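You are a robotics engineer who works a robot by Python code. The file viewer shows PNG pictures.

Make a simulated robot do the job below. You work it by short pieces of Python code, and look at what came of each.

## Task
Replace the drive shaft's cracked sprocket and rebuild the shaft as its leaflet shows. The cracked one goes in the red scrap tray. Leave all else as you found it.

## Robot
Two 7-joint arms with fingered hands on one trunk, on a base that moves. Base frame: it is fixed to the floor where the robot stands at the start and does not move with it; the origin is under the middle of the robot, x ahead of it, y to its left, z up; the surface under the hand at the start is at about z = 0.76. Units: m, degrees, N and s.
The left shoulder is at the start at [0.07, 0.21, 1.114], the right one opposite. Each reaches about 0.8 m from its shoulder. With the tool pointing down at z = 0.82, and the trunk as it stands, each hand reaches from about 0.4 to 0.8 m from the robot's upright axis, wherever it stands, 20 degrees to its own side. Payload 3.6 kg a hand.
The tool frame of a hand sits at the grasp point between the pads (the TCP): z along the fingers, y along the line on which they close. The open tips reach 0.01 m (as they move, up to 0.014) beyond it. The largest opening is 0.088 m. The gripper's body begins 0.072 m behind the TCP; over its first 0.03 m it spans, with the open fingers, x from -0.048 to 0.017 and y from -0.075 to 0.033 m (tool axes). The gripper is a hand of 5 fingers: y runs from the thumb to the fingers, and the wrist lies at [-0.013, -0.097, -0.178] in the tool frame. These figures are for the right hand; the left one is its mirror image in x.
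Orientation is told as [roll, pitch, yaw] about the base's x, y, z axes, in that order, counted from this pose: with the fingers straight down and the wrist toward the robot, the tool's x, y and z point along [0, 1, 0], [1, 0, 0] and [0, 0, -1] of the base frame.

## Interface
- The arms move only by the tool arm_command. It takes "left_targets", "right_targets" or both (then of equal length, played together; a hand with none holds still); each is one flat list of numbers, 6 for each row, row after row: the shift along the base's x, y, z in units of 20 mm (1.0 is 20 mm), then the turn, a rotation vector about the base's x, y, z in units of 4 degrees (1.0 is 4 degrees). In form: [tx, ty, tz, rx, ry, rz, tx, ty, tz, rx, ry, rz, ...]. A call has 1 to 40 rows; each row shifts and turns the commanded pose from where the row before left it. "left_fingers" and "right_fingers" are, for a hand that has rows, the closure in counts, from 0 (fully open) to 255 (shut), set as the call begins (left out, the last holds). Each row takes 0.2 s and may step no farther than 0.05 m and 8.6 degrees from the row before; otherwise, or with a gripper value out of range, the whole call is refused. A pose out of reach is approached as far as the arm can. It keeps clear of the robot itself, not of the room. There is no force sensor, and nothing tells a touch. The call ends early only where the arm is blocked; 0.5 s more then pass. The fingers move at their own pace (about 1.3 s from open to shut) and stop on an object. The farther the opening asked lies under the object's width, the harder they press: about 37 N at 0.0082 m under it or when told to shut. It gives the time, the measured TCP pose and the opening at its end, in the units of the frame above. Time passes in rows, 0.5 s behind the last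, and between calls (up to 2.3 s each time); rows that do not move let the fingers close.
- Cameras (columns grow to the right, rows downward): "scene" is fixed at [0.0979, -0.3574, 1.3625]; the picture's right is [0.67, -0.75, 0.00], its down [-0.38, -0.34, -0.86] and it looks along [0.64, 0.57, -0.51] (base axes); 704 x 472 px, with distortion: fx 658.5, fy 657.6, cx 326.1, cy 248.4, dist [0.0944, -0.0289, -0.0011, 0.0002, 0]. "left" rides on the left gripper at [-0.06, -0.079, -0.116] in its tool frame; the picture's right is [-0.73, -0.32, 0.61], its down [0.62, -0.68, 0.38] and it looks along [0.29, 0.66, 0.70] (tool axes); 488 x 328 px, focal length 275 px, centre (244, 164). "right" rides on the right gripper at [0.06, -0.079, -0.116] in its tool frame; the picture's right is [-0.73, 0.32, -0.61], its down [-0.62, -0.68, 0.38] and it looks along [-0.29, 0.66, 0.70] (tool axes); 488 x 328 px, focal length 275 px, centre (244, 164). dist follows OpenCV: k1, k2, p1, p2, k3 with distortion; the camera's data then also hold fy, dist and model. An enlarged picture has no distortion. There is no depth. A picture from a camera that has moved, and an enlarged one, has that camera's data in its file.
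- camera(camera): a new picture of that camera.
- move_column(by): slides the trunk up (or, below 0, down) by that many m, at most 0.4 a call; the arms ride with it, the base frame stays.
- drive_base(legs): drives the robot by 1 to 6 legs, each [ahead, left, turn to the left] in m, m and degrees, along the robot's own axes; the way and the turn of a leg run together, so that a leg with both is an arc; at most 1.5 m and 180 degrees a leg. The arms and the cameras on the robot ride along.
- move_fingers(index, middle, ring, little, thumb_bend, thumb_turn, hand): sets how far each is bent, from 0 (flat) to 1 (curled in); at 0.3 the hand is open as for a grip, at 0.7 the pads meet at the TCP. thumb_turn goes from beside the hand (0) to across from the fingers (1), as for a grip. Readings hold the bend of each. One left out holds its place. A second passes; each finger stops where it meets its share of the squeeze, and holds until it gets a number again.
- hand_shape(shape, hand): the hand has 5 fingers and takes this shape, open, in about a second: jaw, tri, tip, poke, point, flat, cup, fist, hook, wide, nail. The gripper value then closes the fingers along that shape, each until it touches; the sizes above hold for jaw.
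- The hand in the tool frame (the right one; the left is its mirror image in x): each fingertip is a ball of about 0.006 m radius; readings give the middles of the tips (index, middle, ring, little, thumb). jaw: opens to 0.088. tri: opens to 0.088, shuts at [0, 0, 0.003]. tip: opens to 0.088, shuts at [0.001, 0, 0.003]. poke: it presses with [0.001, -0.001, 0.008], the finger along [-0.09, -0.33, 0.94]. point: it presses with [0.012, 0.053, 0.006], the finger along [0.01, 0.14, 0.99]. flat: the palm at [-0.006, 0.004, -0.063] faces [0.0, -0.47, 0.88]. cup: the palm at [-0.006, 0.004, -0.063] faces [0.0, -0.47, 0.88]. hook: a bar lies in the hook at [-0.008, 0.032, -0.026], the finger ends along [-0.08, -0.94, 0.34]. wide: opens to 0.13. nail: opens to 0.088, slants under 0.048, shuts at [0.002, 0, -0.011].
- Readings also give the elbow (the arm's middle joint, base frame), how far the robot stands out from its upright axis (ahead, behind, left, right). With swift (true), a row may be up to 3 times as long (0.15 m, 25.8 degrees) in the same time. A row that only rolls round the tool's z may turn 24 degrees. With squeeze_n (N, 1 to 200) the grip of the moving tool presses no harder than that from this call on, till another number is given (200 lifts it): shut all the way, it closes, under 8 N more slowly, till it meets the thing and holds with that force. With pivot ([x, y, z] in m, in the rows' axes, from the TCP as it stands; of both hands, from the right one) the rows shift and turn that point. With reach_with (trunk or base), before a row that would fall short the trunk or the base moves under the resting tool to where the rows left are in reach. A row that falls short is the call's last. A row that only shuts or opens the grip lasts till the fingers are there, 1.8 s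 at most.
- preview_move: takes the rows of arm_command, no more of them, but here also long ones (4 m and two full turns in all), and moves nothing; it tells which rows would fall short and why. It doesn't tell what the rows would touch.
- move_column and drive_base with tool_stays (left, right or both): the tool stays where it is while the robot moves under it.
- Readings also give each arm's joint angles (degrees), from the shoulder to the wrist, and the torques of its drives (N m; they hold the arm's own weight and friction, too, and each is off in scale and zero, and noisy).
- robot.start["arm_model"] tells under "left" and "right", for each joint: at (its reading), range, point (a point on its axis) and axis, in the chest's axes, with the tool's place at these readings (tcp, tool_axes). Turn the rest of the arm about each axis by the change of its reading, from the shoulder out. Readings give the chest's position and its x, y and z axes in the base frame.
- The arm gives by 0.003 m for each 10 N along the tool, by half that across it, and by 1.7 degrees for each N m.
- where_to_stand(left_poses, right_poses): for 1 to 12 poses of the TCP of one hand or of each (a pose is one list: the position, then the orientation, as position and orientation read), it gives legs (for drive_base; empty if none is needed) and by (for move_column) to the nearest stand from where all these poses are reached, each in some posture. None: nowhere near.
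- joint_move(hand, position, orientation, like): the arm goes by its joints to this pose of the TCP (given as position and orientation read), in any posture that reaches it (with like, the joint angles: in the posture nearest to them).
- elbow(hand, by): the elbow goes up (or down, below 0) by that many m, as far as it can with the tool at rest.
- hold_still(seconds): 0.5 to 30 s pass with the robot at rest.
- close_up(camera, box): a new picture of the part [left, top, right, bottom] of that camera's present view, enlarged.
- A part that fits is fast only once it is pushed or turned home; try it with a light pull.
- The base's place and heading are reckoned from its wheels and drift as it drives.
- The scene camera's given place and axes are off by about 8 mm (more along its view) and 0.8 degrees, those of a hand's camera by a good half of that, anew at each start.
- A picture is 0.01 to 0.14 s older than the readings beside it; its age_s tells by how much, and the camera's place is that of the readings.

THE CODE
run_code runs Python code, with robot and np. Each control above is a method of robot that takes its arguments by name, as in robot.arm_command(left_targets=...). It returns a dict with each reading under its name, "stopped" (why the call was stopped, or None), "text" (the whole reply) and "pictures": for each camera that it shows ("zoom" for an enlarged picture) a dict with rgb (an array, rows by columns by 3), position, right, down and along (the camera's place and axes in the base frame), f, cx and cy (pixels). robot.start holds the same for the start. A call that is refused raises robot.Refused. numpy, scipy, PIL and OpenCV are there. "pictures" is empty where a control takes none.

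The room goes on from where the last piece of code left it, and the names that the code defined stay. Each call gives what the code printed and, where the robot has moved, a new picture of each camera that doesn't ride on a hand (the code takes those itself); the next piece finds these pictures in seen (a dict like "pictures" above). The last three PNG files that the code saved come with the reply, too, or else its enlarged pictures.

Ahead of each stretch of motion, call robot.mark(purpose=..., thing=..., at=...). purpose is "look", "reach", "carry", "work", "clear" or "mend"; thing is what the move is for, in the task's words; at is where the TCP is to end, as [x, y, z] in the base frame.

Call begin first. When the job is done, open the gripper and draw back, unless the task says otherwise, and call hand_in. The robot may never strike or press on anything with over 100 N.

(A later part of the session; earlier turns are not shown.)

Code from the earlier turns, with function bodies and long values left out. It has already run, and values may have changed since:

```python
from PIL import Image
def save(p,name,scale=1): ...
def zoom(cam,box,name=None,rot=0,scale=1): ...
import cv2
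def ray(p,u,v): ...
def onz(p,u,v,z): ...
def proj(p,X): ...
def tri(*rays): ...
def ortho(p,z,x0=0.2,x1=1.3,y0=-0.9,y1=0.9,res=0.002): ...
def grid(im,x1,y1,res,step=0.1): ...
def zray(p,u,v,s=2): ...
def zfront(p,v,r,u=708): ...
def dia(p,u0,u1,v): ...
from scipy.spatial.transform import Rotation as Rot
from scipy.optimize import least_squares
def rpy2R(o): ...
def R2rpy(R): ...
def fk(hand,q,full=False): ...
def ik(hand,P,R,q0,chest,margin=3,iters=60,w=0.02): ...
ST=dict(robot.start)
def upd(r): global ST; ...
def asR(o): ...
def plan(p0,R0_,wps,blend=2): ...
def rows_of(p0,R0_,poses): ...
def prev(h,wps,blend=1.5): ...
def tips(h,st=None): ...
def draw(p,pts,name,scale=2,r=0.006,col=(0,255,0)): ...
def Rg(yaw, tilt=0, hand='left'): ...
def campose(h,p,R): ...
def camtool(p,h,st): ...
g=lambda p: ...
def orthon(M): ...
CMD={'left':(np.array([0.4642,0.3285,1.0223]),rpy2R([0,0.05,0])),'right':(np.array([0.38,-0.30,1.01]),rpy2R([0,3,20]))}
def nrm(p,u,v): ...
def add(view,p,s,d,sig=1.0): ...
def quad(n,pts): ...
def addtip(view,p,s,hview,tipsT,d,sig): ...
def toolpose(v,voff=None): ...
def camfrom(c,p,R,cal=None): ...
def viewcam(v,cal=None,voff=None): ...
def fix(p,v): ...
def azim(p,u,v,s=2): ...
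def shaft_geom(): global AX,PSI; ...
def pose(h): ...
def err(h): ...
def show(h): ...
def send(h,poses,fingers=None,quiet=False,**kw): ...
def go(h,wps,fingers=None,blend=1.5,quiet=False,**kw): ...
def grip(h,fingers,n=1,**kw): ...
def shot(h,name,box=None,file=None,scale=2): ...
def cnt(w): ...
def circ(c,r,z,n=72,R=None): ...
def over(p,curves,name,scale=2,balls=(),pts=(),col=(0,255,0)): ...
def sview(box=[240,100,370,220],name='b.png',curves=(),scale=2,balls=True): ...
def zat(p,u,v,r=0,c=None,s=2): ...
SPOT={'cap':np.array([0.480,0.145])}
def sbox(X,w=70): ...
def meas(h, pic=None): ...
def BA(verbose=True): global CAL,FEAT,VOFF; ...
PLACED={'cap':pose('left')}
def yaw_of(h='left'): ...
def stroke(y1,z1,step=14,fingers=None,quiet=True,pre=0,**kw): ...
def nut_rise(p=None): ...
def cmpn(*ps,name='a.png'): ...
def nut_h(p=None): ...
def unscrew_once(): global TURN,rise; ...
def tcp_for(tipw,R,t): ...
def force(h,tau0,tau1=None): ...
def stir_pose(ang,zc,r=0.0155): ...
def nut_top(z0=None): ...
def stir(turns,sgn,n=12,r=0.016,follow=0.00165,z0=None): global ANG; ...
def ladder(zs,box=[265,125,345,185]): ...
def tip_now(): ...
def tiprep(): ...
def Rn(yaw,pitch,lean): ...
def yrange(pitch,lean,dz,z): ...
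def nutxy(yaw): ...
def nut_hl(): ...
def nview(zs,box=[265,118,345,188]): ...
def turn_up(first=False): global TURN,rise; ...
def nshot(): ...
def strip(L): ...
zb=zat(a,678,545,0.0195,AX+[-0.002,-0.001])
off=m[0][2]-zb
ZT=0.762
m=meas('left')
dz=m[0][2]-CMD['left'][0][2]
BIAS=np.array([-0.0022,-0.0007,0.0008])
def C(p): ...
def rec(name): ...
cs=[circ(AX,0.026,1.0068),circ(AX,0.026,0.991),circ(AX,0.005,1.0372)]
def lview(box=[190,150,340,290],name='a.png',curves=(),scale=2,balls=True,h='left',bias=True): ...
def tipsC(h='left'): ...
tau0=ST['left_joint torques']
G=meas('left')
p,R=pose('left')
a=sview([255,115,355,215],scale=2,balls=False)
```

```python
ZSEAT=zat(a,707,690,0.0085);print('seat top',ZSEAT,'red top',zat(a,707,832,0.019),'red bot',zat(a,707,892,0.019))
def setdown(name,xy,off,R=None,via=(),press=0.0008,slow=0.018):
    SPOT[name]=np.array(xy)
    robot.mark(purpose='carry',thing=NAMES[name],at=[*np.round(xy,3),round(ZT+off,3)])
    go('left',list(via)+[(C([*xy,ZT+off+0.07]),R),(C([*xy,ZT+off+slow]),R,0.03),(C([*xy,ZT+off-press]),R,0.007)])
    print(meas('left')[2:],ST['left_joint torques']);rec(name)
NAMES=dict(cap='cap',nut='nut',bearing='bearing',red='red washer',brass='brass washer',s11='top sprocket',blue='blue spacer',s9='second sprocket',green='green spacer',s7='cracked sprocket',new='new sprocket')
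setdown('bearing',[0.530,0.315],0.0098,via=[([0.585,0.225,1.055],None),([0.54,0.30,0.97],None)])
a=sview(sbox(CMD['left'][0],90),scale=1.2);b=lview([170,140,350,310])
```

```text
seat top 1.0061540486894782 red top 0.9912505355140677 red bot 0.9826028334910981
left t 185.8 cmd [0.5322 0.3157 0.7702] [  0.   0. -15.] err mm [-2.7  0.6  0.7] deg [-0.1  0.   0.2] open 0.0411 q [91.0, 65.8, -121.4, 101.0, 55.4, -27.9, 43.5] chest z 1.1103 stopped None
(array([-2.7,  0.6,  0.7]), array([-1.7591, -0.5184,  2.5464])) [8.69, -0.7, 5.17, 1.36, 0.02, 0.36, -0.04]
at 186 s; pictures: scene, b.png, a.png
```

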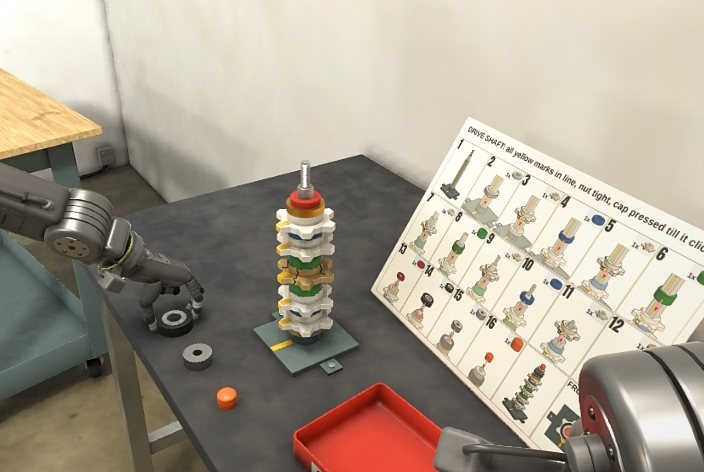

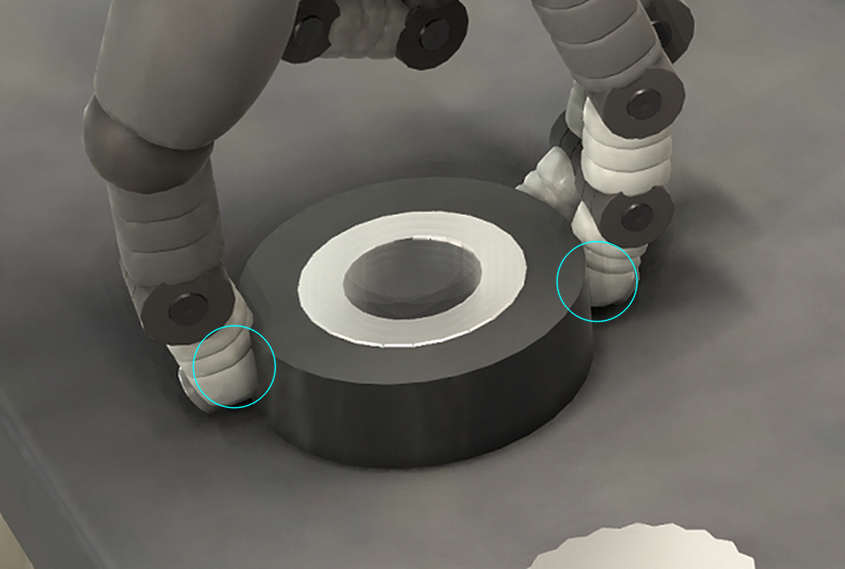

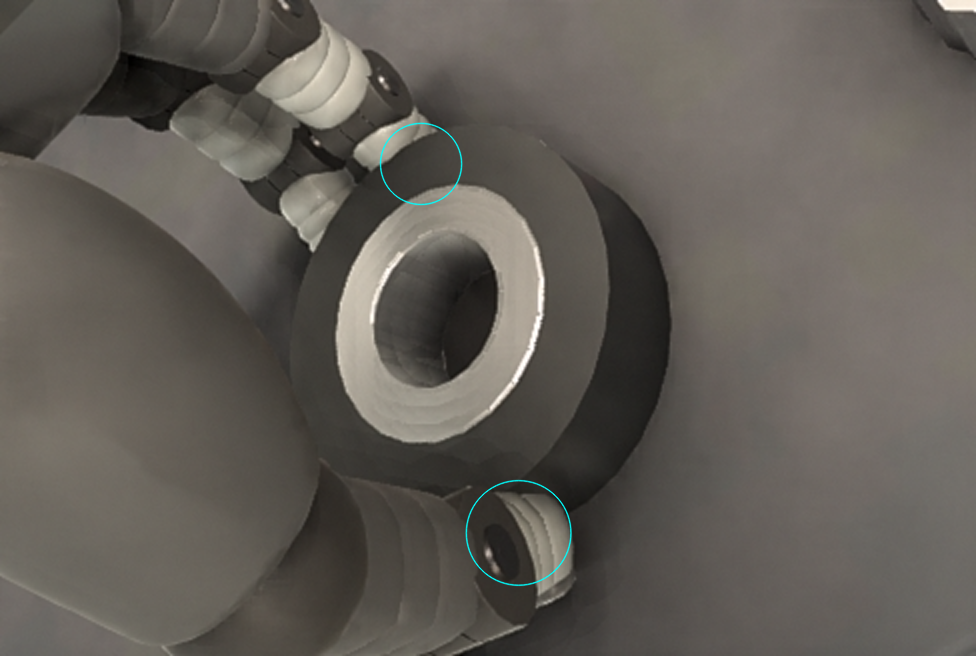

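```python
robot.mark(purpose='clear',thing='bearing',at=[0.53,0.315,0.82])
grip('left',45,quiet=True)
robot.mark(purpose='reach',thing='red washer',at=[0.631,0.150,0.992])
p,R=pose('left')
go('left',[(p+[0,0,0.04],None),([0.545,0.28,0.98],None),([0.59,0.20,1.06],None),(C([*AX,1.056]),None),(C([*AX,1.02]),None,0.025),(C([*AX,0.9922]),None,0.012)],fingers=70)
print(meas('left')[2:])
cs=[circ(AX,0.019,0.9912),circ(AX,0.024,0.9829),circ(AX,0.005,1.0372)]
a=sview([255,140,355,230],curves=cs,scale=1.5);b=lview([170,140,350,310],curves=cs)
```

```text
left t 191.1 cmd [0.6333 0.151  0.9914] [  0.   0. -15.] err mm [-2.9  0.2  0.2] deg [0.  0.1 0.2] open 0.0617 q [112.2, 37.6, -112.2, 87.6, 85.0, -52.2, 39.8] chest z 1.11 stopped None
(array([-2.889 ,  0.1813,  0.2   ]), array([-2.9743, -1.0637,  1.7033]))
at 191 s; pictures: scene, b.png, a.png
```

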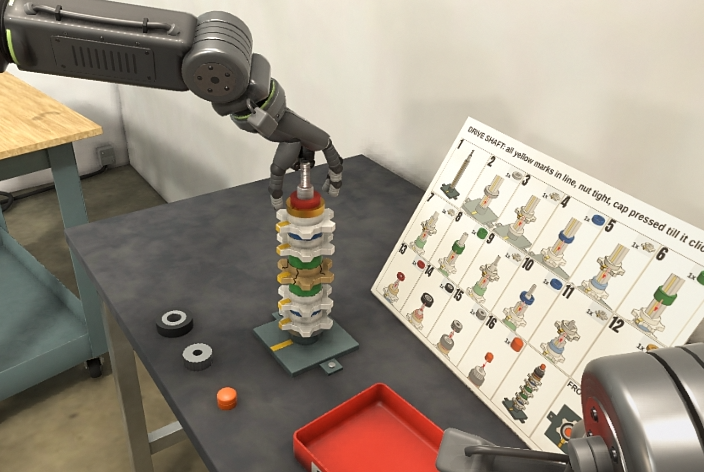

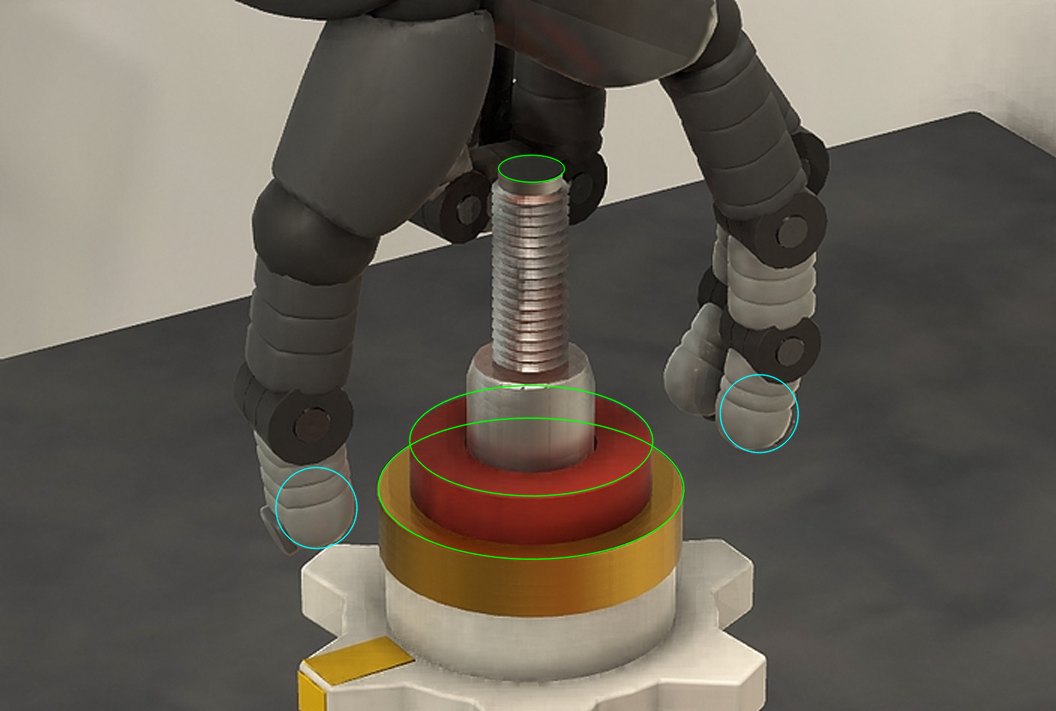

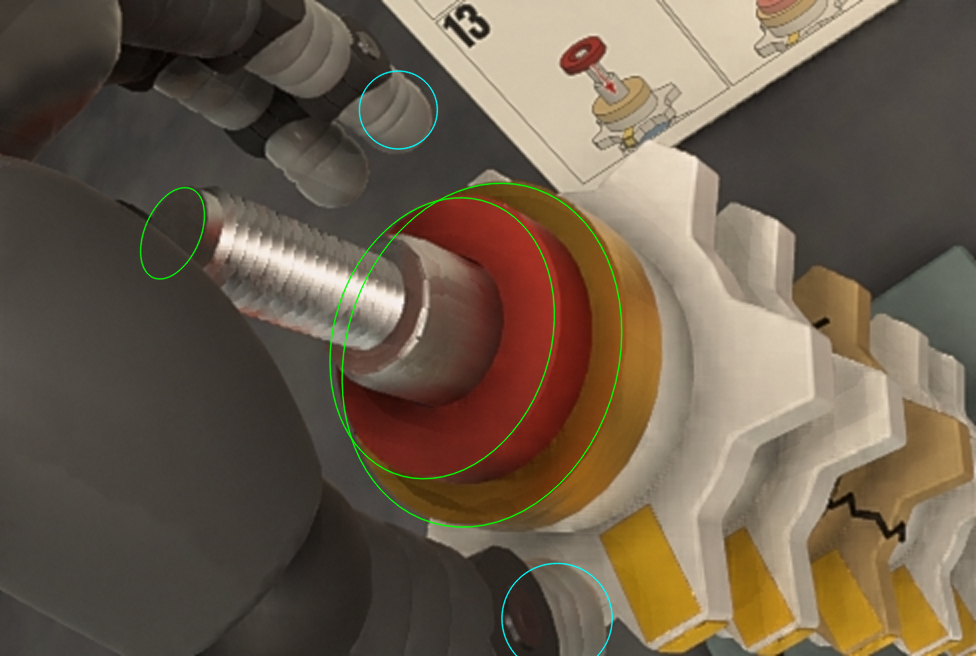

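```python
p,R=pose('left')
send('left',[(p+[0,0,-0.001],R)]+[(p+[0,0,-0.001],R)]*5,fingers=255,squeeze_n=8)
G=meas('left');print(G[2:],ST['left_fingertips']);a=sview([255,140,355,230],name='c.png',scale=1.2,balls=False)
robot.mark(purpose='carry',thing='red washer',at=[0.631,0.150,1.056])
p,R=pose('left')
go('left',[(p+[0,0,0.024],None,0.006),(p+[0,0,0.064],None,0.015)],blend=1)
print(meas('left')[2:])
a=sview([255,115,355,215],scale=1.5,balls=False);b=lview([170,140,350,310])
```

```text
left t 192.9 cmd [0.6333 0.151  0.9904] [  0.   0. -15.] err mm [-2.9  1.6 -0.2] deg [0.  0.  0.2] open 0.0322 q [112.1, 37.6, -112.1, 87.4, 85.0, -52.1, 39.7] chest z 1.11 stopped None
(array([-2.889 ,  1.5813, -0.2   ]), array([-2.3431, -0.8183,  2.5893])) [[-0.0071, 0.0208, 0.0032], [0.0069, 0.0213, 0.0024], [0.0208, -0.0061, -0.0481], [0.0307, -0.0074, -0.0529], [0.0003, -0.0233, 0.0023]]
left t 195.0 cmd [0.6333 0.151  1.0544] [  0.   0. -15.] err mm [-2.9 -0.2  0. ] deg [0.  0.1 0.2] open 0.0284 q [117.2, 36.5, -109.1, 83.9, 91.6, -58.5, 34.6] chest z 1.1095 stopped None
(array([-2.889 , -0.2187,  0.    ]), array([-2.4784, -1.2691, -0.9018]))
at 195 s; pictures: scene, c.png, b.png, a.png
```

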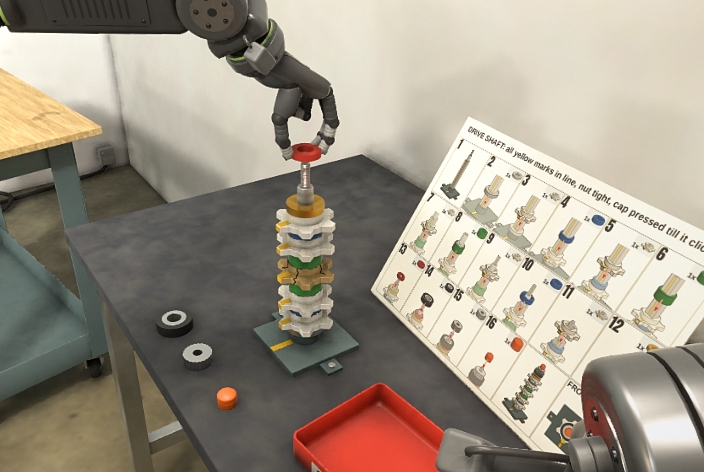

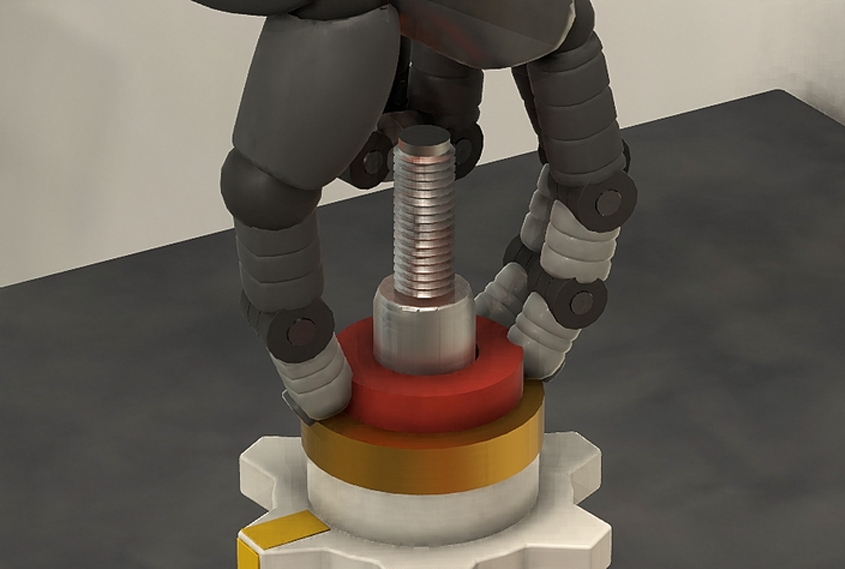

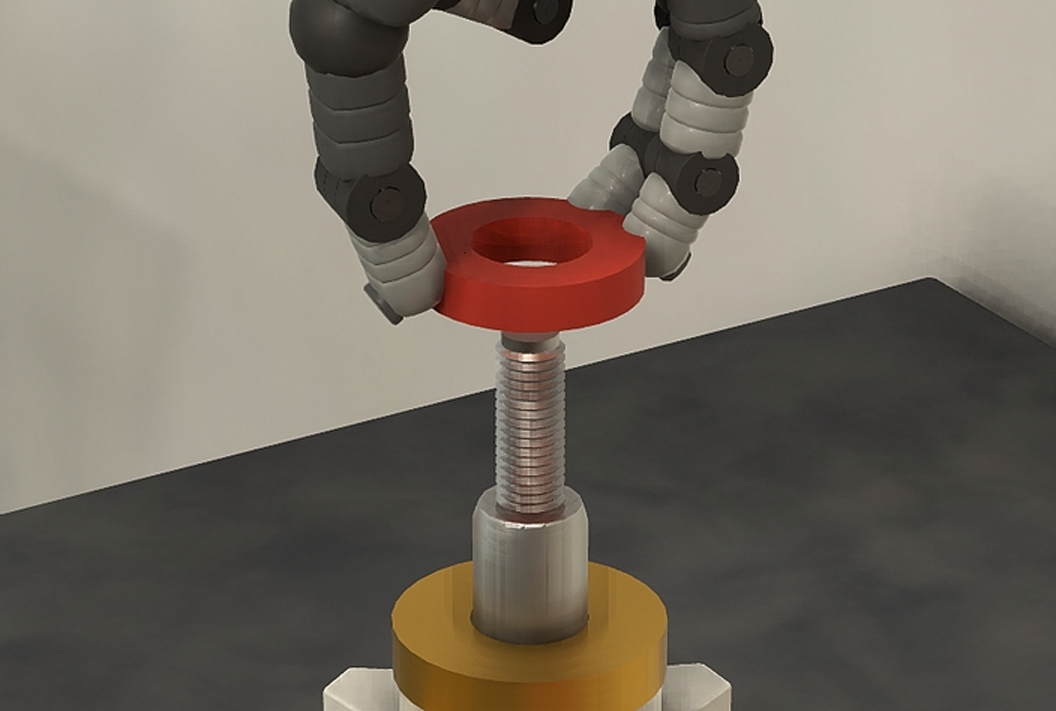

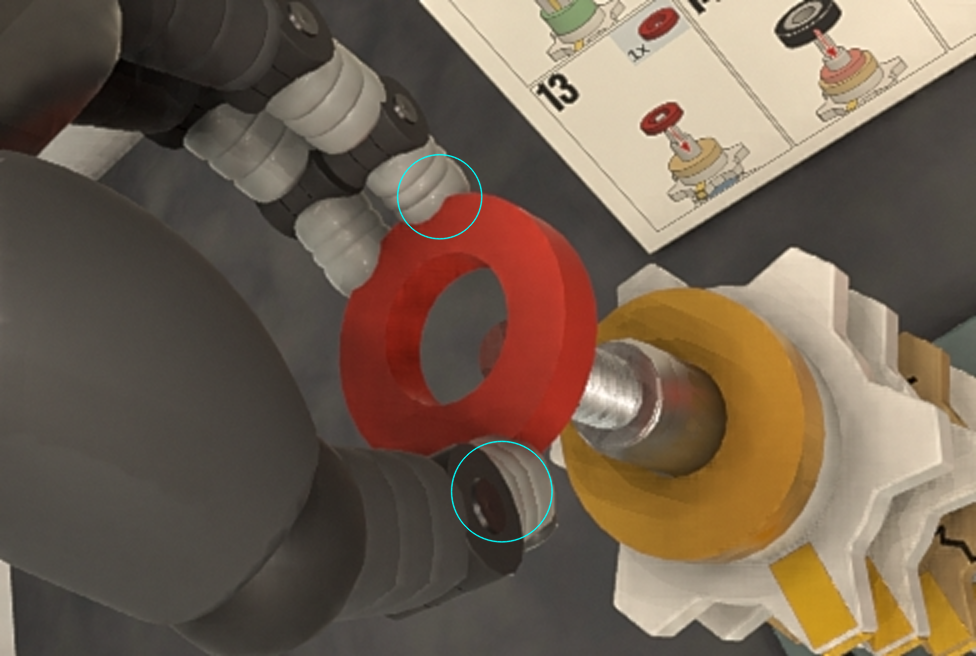

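```python
print('off',CMD['left'][0][2]+0.0003-zat(a,533,332,0.019,s=1.5))
setdown('red',[0.557,0.40],0.009,via=[([0.595,0.24,1.052],None),([0.562,0.38,0.95],None)])
a=sview(sbox(CMD['left'][0],80),scale=1.2,name='c.png',balls=False)
robot.mark(purpose='clear',thing='red washer',at=[0.557,0.40,0.82])
grip('left',80,quiet=True)
a=sview(sbox(CMD['left'][0],80),scale=1.2,balls=False);b=lview([170,140,350,310],scale=1.5)
```

```text
off 0.009614194881139237
left t 198.4 cmd [0.5592 0.4007 0.7694] [  0.   0. -15.] err mm [-2.5  1.3  0.8] deg [-0.1  0.   0.2] open 0.0278 q [89.7, 66.4, -120.8, 83.8, 91.1, -22.1, 3.6] chest z 1.1136 stopped None
(array([-2.5,  1.3,  0.8]), array([-3.1522,  1.038 ,  0.7376])) [9.19, 0.45, 4.86, 0.36, -0.09, 0.35, -0.03]
at 201 s; pictures: scene, c.png, b.png, a.png
```

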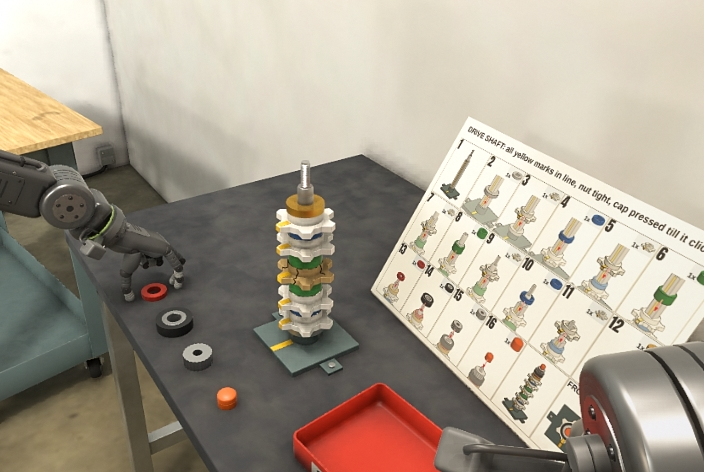

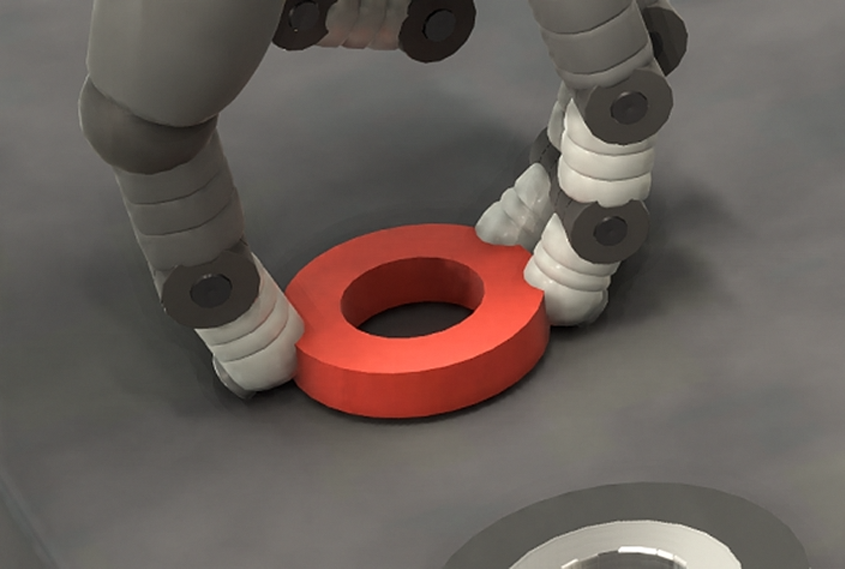

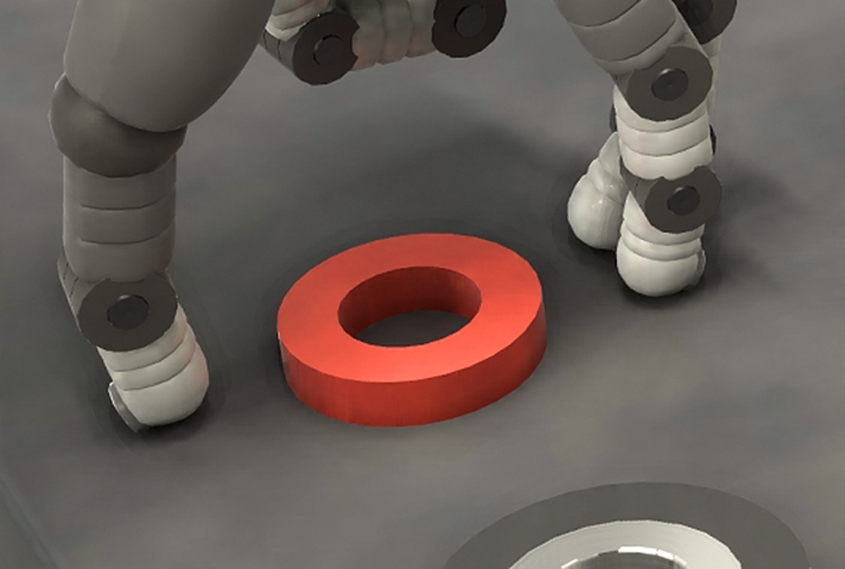

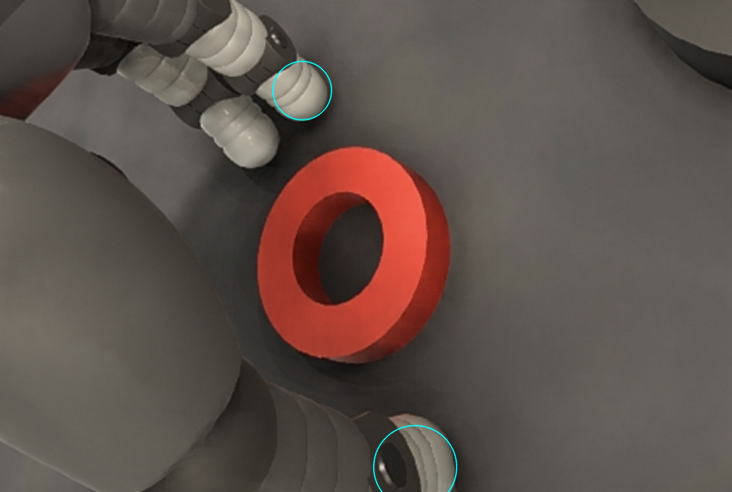

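```python
def tcp_at(centre,R,t=(0.0003,0,0.0028)): return np.array(centre,float)-R@np.array(t)
RB=Rg(-15,8)
gp=tcp_at([*AX,0.9792],RB)
robot.mark(purpose='reach',thing='brass washer',at=list(gp.round(3)))
p,R=pose('left')
go('left',[(p+[0,0,0.04],None),([0.57,0.33,0.98],None),([0.60,0.21,1.06],RB),(C(gp+[0,0,0.074]),None),(C(gp+[0,0,0.025]),None,0.025),(C(gp),None,0.010)],fingers=60)
print(meas('left')[2:])
cs=[circ(AX,0.024,0.9728),circ(AX,0.024,0.9829),circ(AX,0.005,1.0372)]
a=sview([255,140,355,235],curves=cs,scale=1.5);b=lview([170,140,350,310],curves=cs,scale=1.5)
```

```text
left t 204.8 cmd [0.6333 0.1511 0.9812] [ -8.   0. -15.] err mm [-2.5  0.2  0.7] deg [ 0.1 -0.1 -0.1] open 0.0688 q [108.8, 40.4, -110.1, 86.4, 90.4, -47.6, 36.5] chest z 1.1112 stopped None
(array([-2.513 ,  0.1918,  0.6855]), array([-2.1738, -0.4364, -0.3285]))
at 205 s; pictures: scene, b.png, a.png
```

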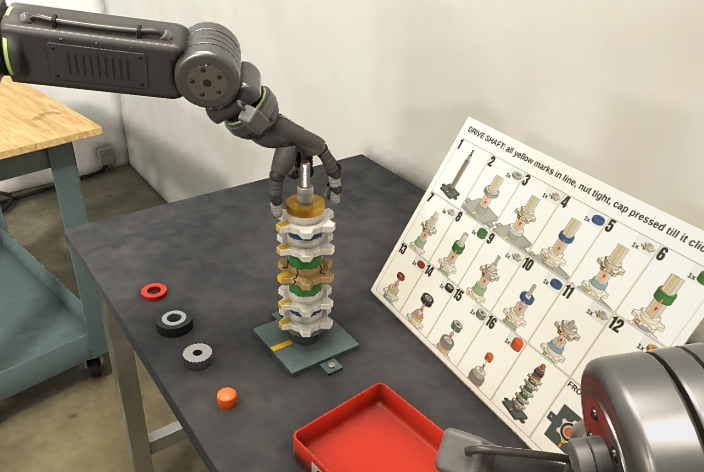

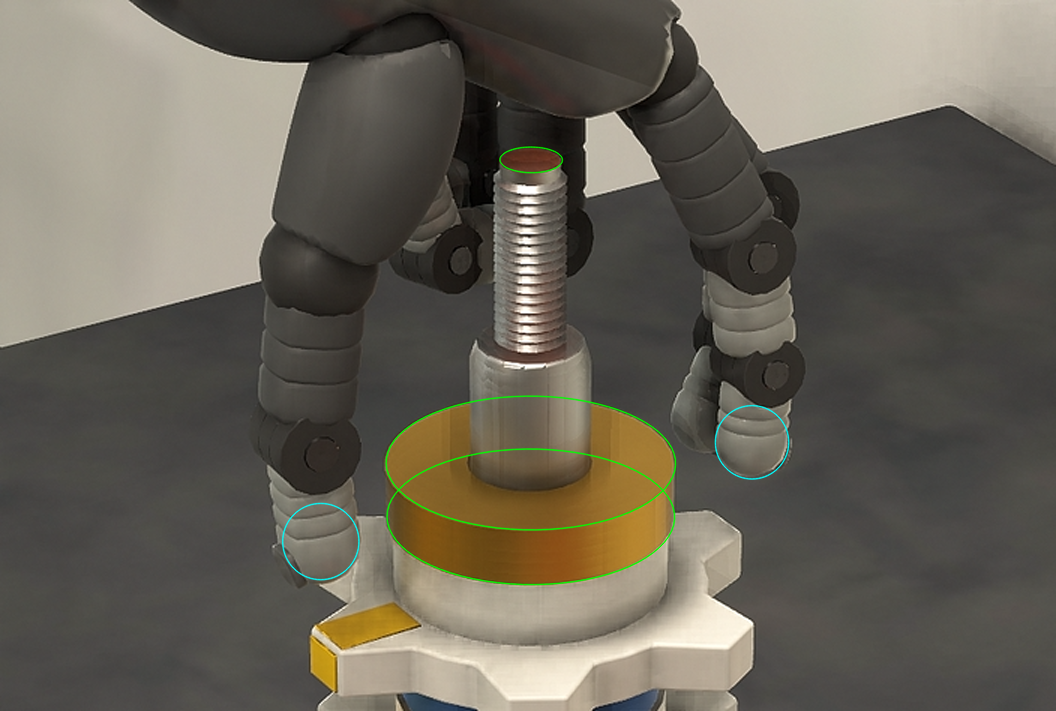

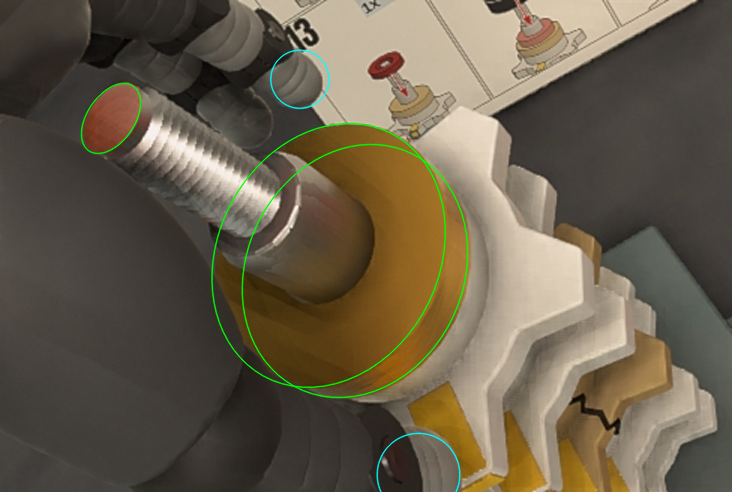

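```python
grip('left',255,squeeze_n=9)
robot.mark(purpose='carry',thing='brass washer',at=[0.631,0.150,1.058])
p,R=pose('left')
go('left',[(p+[0,0,0.034],None,0.007),(p+[0,0,0.076],None,0.015)],blend=1)
print(meas('left')[2:])
a=sview([245,115,365,235],scale=2,balls=False);b=lview([170,140,350,310],scale=2)
```

```text
left t 207.1 cmd [0.6333 0.1511 0.9812] [ -8.   0. -15.] err mm [-2.2  0.7  0.4] deg [ 0.1 -0.1 -0.1] open 0.0378 q [108.8, 40.4, -110.1, 86.5, 90.3, -47.6, 36.5] chest z 1.1112 stopped None
left t 209.8 cmd [0.6333 0.1511 1.0572] [ -8.   0. -15.] err mm [-3.8 -0.2  0.2] deg [ 0.1 -0.1 -0.1] open 0.0367 q [116.2, 38.7, -108.0, 82.2, 98.8, -55.4, 31.5] chest z 1.1094 stopped None
(array([-3.813 , -0.2082,  0.1855]), array([-2.8625, -0.8544,  1.751 ]))
at 210 s; pictures: scene, b.png, a.png
```

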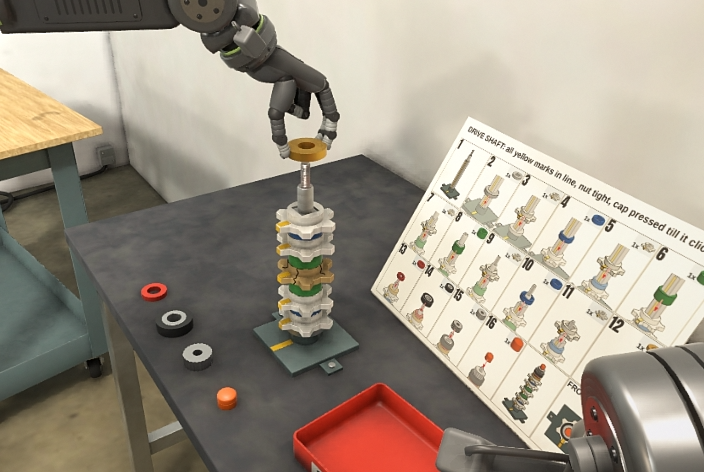

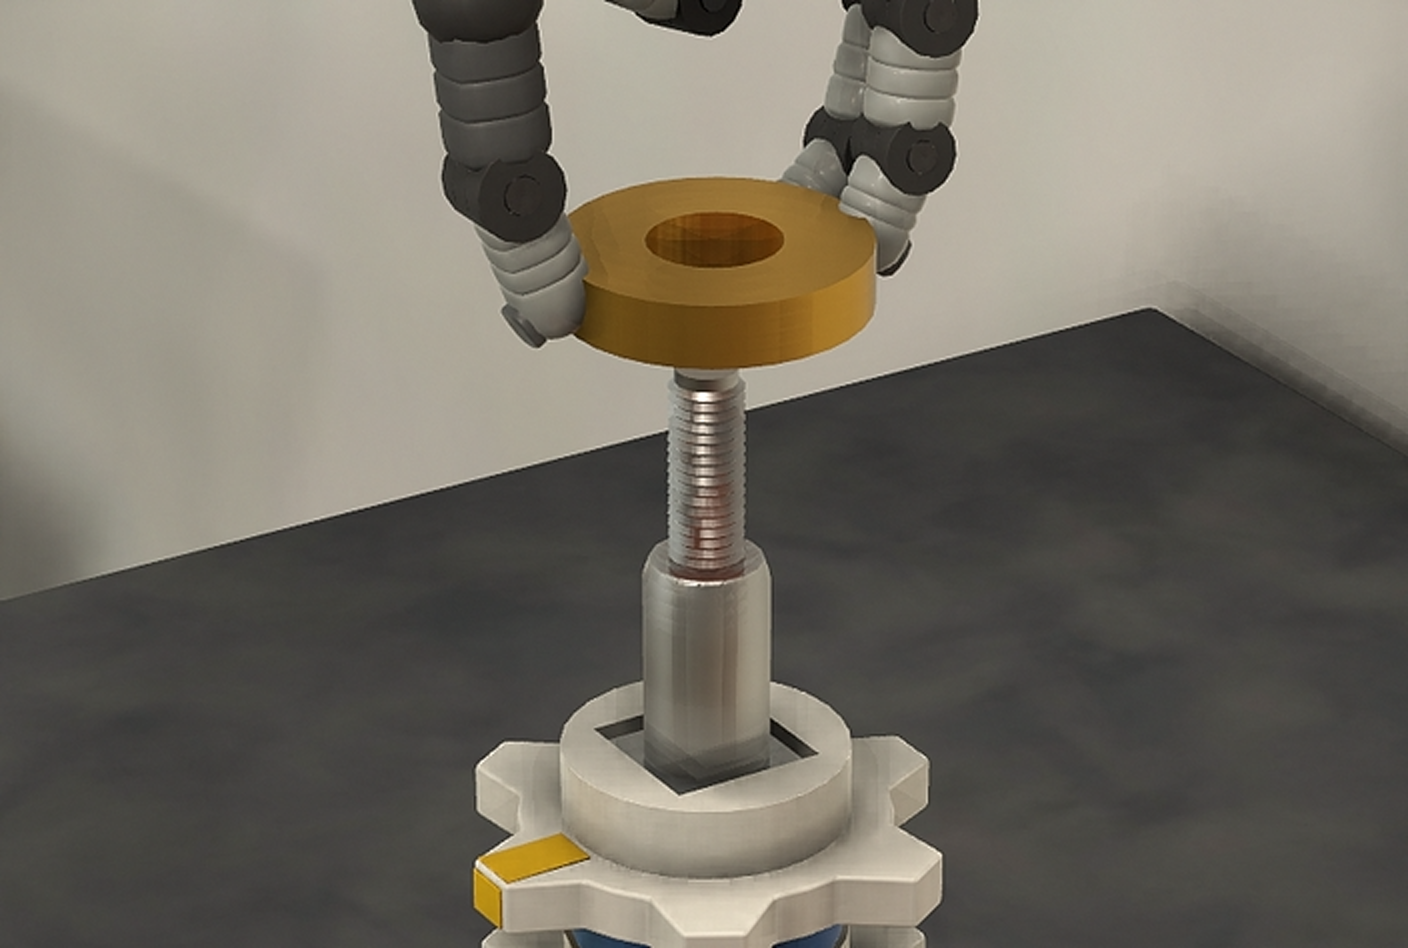

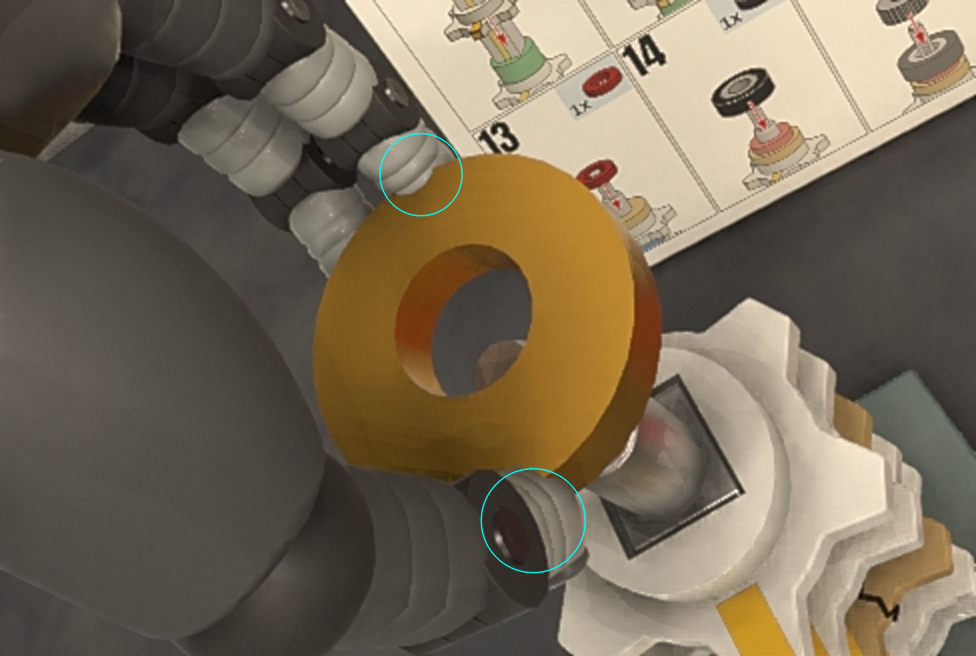

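```python
print('off',CMD['left'][0][2]+0.0008-zat(a,714,369,0.024))
setdown('brass',[0.630,0.295],0.0098,via=[([0.632,0.24,1.055],None),([0.632,0.29,0.99],None)])
a=sview(sbox(CMD['left'][0],80),scale=1.2,name='c.png',balls=False)
robot.mark(purpose='clear',thing='brass washer',at=[0.63,0.295,0.82])
grip('left',60,quiet=True)
a=sview(sbox(CMD['left'][0],80),scale=1.2,balls=False);b=lview([170,140,350,310],scale=1.5)
```

```text
off 0.010778267535469732
left t 212.9 cmd [0.6322 0.2957 0.7702] [ -8.  -0. -15.] err mm [-3.   0.4  1.6] deg [ 0.  -0.2 -0.1] open 0.0359 q [83.2, 49.5, -110.6, 70.9, 100.1, -26.3, 4.5] chest z 1.1077 stopped None
(array([-3. ,  0.4,  1.6]), array([-2.8328,  0.6904,  1.5633])) [12.48, 0.98, 5.05, -0.04, -0.02, 0.41, 0.0]
at 215 s; pictures: scene, c.png, b.png, a.png
```

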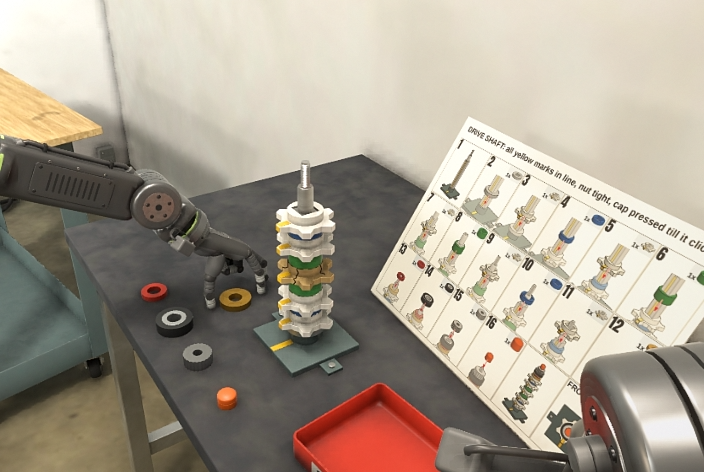

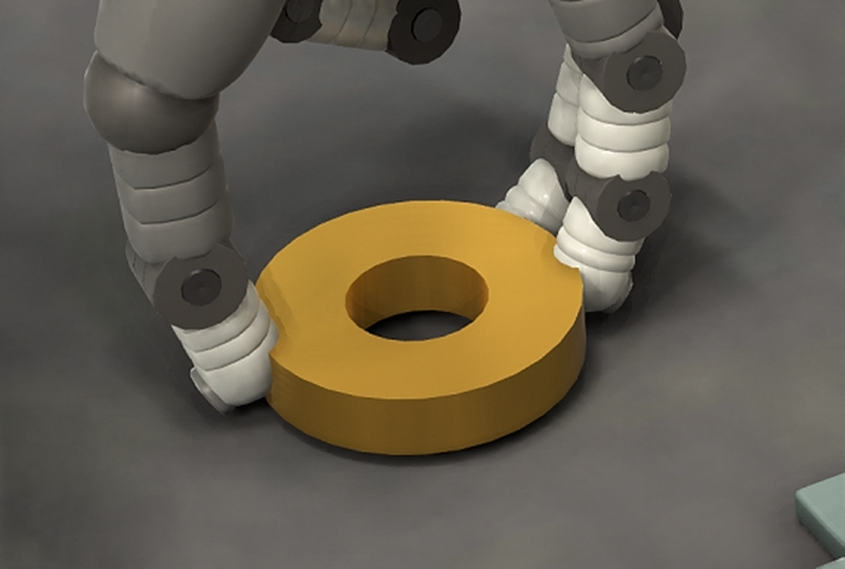

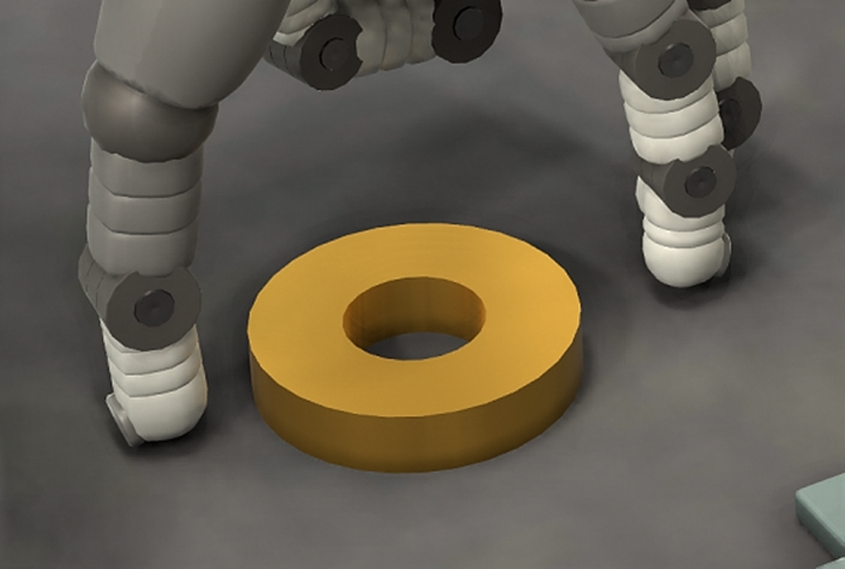

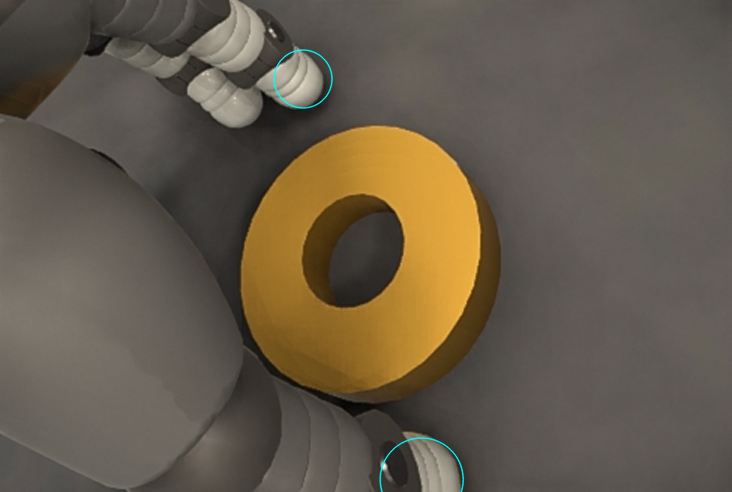

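```python
from scipy.ndimage import map_coordinates,gaussian_filter
def ring(r,z,n=90,kind='top'):
    a=np.linspace(0,2*np.pi,n,endpoint=False);P=np.c_[r*np.cos(a),r*np.sin(a),np.full(n,z)];T=np.c_[-np.sin(a),np.cos(a),np.zeros(n)];N=np.c_[np.cos(a),np.sin(a),np.zeros(n)]
    return [(P,T,N,kind)]
def poly(V,z,step=0.0012,kind='top',closed=True,trim=0.001):
    P=[];T=[];V=np.array(V,float)
    for i in range(len(V) if closed else len(V)-1):
        a,b=V[i],V[(i+1)%len(V)];L=np.linalg.norm(b-a);d=(b-a)/L
        for s in np.arange(trim,L-trim+1e-9,step):P.append([*(a+s*d),z]);T.append([*d,0])
    T=np.array(T);return [(np.array(P),T,np.c_[T[:,1],-T[:,0],T[:,2]],kind)]
def sq(h,z,kind='top'): return poly([(h,h),(-h,h),(-h,-h),(h,-h)],z,0.0009,kind)
HQ=0.01265
def teeth(z):
    out=[]
    for k in range(6):
        c,s=np.cos(np.pi/3*k),np.sin(np.pi/3*k);M=np.array([[c,-s],[s,c]])
        V=np.array([(0.0292,-0.0097),(0.0397,-0.0047),(0.0397,0.0047),(0.0292,0.0097)])@M.T
        out+=poly(V,z,0.0012,'top',False)
    return out
MODEL=dict(brass=ring(0.024,0.010)+ring(0.0106,0.010,50)+ring(0.024,0,90,'front'),
 red=ring(0.019,0.0083)+ring(0.0106,0.0083,50)+ring(0.019,0,90,'front'),
 bearing=ring(0.026,0.016)+ring(0.0106,0.0165,50)+ring(0.017,0.0165,70)+ring(0.026,0,90,'front'),
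 nut=ring(0.019,0.0165)+ring(0.0062,0.0165,50)+ring(0.019,0,90,'front'),
 cap=ring(0.012,0,70,'front')+ring(0.012,0.0082,70,'front'),
 spr=ring(0.023,0.020)+sq(HQ,0.020)+poly([(-0.0383,0.0044),(-0.0383,-0.0044),(-0.0236,-0.0044),(-0.0236,0.0044)],0.008,0.0008,'front2'),
 blue=ring(0.022,0.012)+sq(HQ,0.012)+ring(0.022,0,90,'front'),
 green=ring(0.022,0.0225)+sq(HQ,0.0225)+ring(0.022,0,90,'front'))
def partR(x): return Rot.from_rotvec([x[3],x[4],0]).as_matrix()@Rot.from_euler('z',x[5]).as_matrix()
def fit(pics,model,x0,free=(0,1,2,3,4,5),radii=(2.5,1.5,0.8,0.5,0.4),name=None,scale=1.5,prior=None,sig=None):
    """x: base centre xyz, tilt x,y, yaw (rad); search radii in mm"""
    x=np.array(x0,float);free=list(free)
    P=np.vstack([m[0] for m in model]);T=np.vstack([m[1] for m in model]);N=np.vstack([m[2] for m in model]);K=np.concatenate([[m[3]]*len(m[0]) for m in model])
    ims=[gaussian_filter(np.asarray(p['rgb']).astype(np.float32)**0.8,(1,1,0)) for p in pics]
    for rad in radii:
        data=[]
        for p,im in zip(pics,ims):
            R=partR(x);W=x[:3]+P@R.T;v=p['position']-W;vh=v/np.linalg.norm(v[:,:2],axis=1)[:,None]
            f=((N@R.T)*vh).sum(1);rad_=P[:,:2]/np.linalg.norm(P[:,:2],axis=1)[:,None];f2=(np.c_[rad_,np.zeros(len(P))]@R.T*vh).sum(1)
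            ok=(K=='top')|((K=='front')&(f>0.15))|((K=='front2')&(f2>-0.1))|((K=='back')&(f<-0.15))
            uv=proj(p,W);t=proj(p,W+1e-4*T@R.T)-uv;t/=np.linalg.norm(t,axis=1)[:,None];n=np.c_[t[:,1],-t[:,0]]
            pxmm=p['f']/np.mean(-v@p['along'])/1000;s=np.arange(-np.ceil(rad*pxmm*2)-2,np.ceil(rad*pxmm*2)+2.1)*0.5
            H,Wd=im.shape[:2];ok&=(uv[:,0]>3)&(uv[:,0]<Wd-3)&(uv[:,1]>3)&(uv[:,1]<H-3)
            prof=0
            for dt in(-1.5,0,1.5):
                Q=uv[:,None]+s[None,:,None]*n[:,None]+dt*t[:,None]-0.5
                prof=prof+np.stack([map_coordinates(im[...,c],[Q[...,1],Q[...,0]],order=1,mode='nearest') for c in range(3)],-1)/3
            g=np.linalg.norm(prof[:,2:]-prof[:,:-2],axis=-1);s1=s[1:-1]
            gw=np.minimum(g,8+0.1*g)*np.exp(-0.5*(s1/(rad*pxmm))**2);gw[:,0]=gw[:,-1]=0
            gw[:,1:-1]*=(g[:,1:-1]>=g[:,2:])&(g[:,1:-1]>=g[:,:-2])
            j=np.clip(gw.argmax(1),1,len(s1)-2);I=np.arange(len(P));a_,b_,c_=g[I,j-1],g[I,j],g[I,j+1]
            off=s1[j]+0.25*np.clip((a_-c_)/(a_-2*b_+c_-1e-9),-2,2);ok&=(gw[I,j]>0.5)&(b_>0.9)
            data.append((p,ok,uv+off[:,None]*n,n,pxmm))
        def res(y):
            z=x.copy();z[free]=y;W=z[:3]+P@partR(z).T
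            r=[((proj(p,W[ok])-e[ok])*n[ok]).sum(1)/pm for p,ok,e,n,pm in data]
            if prior is not None:r.append((z-np.array(x0))[free]/np.array(prior)[free]*0.1)
            return np.concatenate(r)
        s=least_squares(res,x[free],loss='cauchy',f_scale=max(rad/5,0.08),x_scale=np.array([1e-3]*3+[0.03]*3)[free]);x[free]=s.x
    r=res(x[free]);info='n %d inl %.2f'%(len(r),np.mean(abs(r)<0.2))
    if name:
        L=[]
        for p,ok,e,n,pm in data:
            im=cv2.resize(np.asarray(p['rgb']).astype(np.uint8),None,fx=scale,fy=scale,interpolation=cv2.INTER_CUBIC)
            for u in proj(p,x[:3]+P[ok]@partR(x).T):cv2.circle(im,tuple(int(round(k*16)) for k in(u*scale-0.5)),16,(0,255,0),-1,cv2.LINE_AA,4)
            L.append(im)
        h=max(i.shape[0] for i in L);Image.fromarray(np.hstack([np.pad(i,((0,h-i.shape[0]),(0,0),(0,0))) for i in L])).save(name)
    return x,info
def fmt(x): return 'xyz %s tilt %s yaw %.1f'%(np.round(x[:3],4),np.degrees(x[3:5]).round(1),np.degrees(x[5]))
def handpic(box=[170,140,350,310],use='meas'):
    p=dict(robot.close_up(camera='left',box=box)['pictures']['zoom'])
    m=meas('left',p);pc=CMD['left'][0]+BIAS
    P0=(2*m[0]+pc)/3;R_=m[1]
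    P,Q=camfrom('left',P0,R_);p.update(position=P,right=Q[:,0],down=Q[:,1],along=Q[:,2],tcp=P0,R=R_);return p
def scenepic(X,w=70): return fix(zoom('scene',sbox(X,w)),'S')
hp=handpic();sp_=scenepic([0.63,0.295,0.765])
x,i=fit([hp],MODEL['brass'],[0.629,0.294,0.760,0,0,0],free=(0,1,2),radii=(4,2.5,1.5,0.8,0.4));print('hand',fmt(x),i)
x2,i=fit([hp,sp_],MODEL['brass'],x,free=(0,1,2),name='a.png',scale=1.2);print('both',fmt(x2),i)
x3,i=fit([sp_],MODEL['brass'],x,free=(0,1));print('scene',fmt(x3),i)
```

```text
hand xyz [0.6263 0.2913 0.7596] tilt [0. 0.] yaw 0.0 n 172 inl 0.70
both xyz [0.6258 0.2912 0.7609] tilt [0. 0.] yaw 0.0 n 325 inl 0.73
scene xyz [0.6269 0.2926 0.7596] tilt [0. 0.] yaw 0.0 n 180 inl 0.87
at 215 s; pictures: a.png
```

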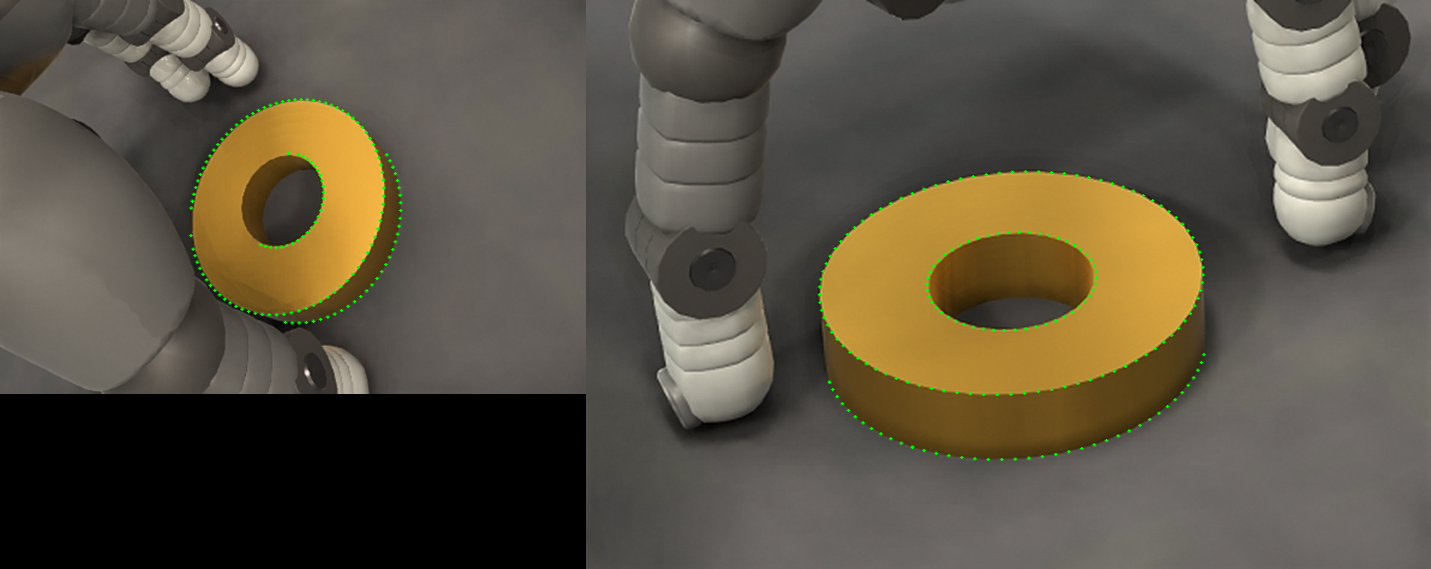

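```python
ZT=0.7602;LOC={'brass':x2}
RT=Rg(-15,42)
gp=tcp_at([*AX,0.9672],RT,(0,0,0.0028))
robot.mark(purpose='reach',thing='top sprocket',at=list(gp.round(3)))
p,R=pose('left')
wp=[(p+[0,0,0.04],None),([0.632,0.28,0.98],Rg(-15,25)),([0.633,0.22,1.062],Rg(-15,36)),(C([gp[0],gp[1],1.066]),RT)]
prev('left',wp+[(C([gp[0],gp[1],0.885]),RT)])
go('left',wp)
r=upd(robot.hand_shape(shape='tip',hand='left'));print(ST['left_bend'],ST['left_fingertips'],meas('left')[2:])
a=sview([225,90,365,200],scale=2);b=lview(None,scale=2)
```

```text
16 rows: every row is in reach
left fingertips at the last pose, as now bent (base frame): [[0.666, 0.135, 0.886], [0.675, 0.144, 0.877], [0.637, 0.2, 0.905], [0.639, 0.211, 0.902], [0.591, 0.162, 0.881]]
left t 217.6 cmd [0.6338 0.1528 1.0652] [-42.   0. -15.] err mm [-1.6 -1.2  0.2] deg [ 0.3  0.1 -0. ] open 0.0694 q [102.6, 45.8, -95.7, 73.8, 127.5, -49.9, 17.7] chest z 1.1112 stopped None
[0.31, 0.9, 0.95, 0.96, 0.34, 0.97] [[-0.0009, 0.0498, 0.0018], [0.008, -0.002, -0.0349], [0.0215, -0.0055, -0.046], [0.0311, -0.0076, -0.0526], [0.0003, -0.0497, 0.0007]] (array([-1.574 , -1.3285,  0.1   ]), array([-0.8888, -1.0584,  1.4604]))
at 219 s; pictures: scene, b.png, a.png
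```

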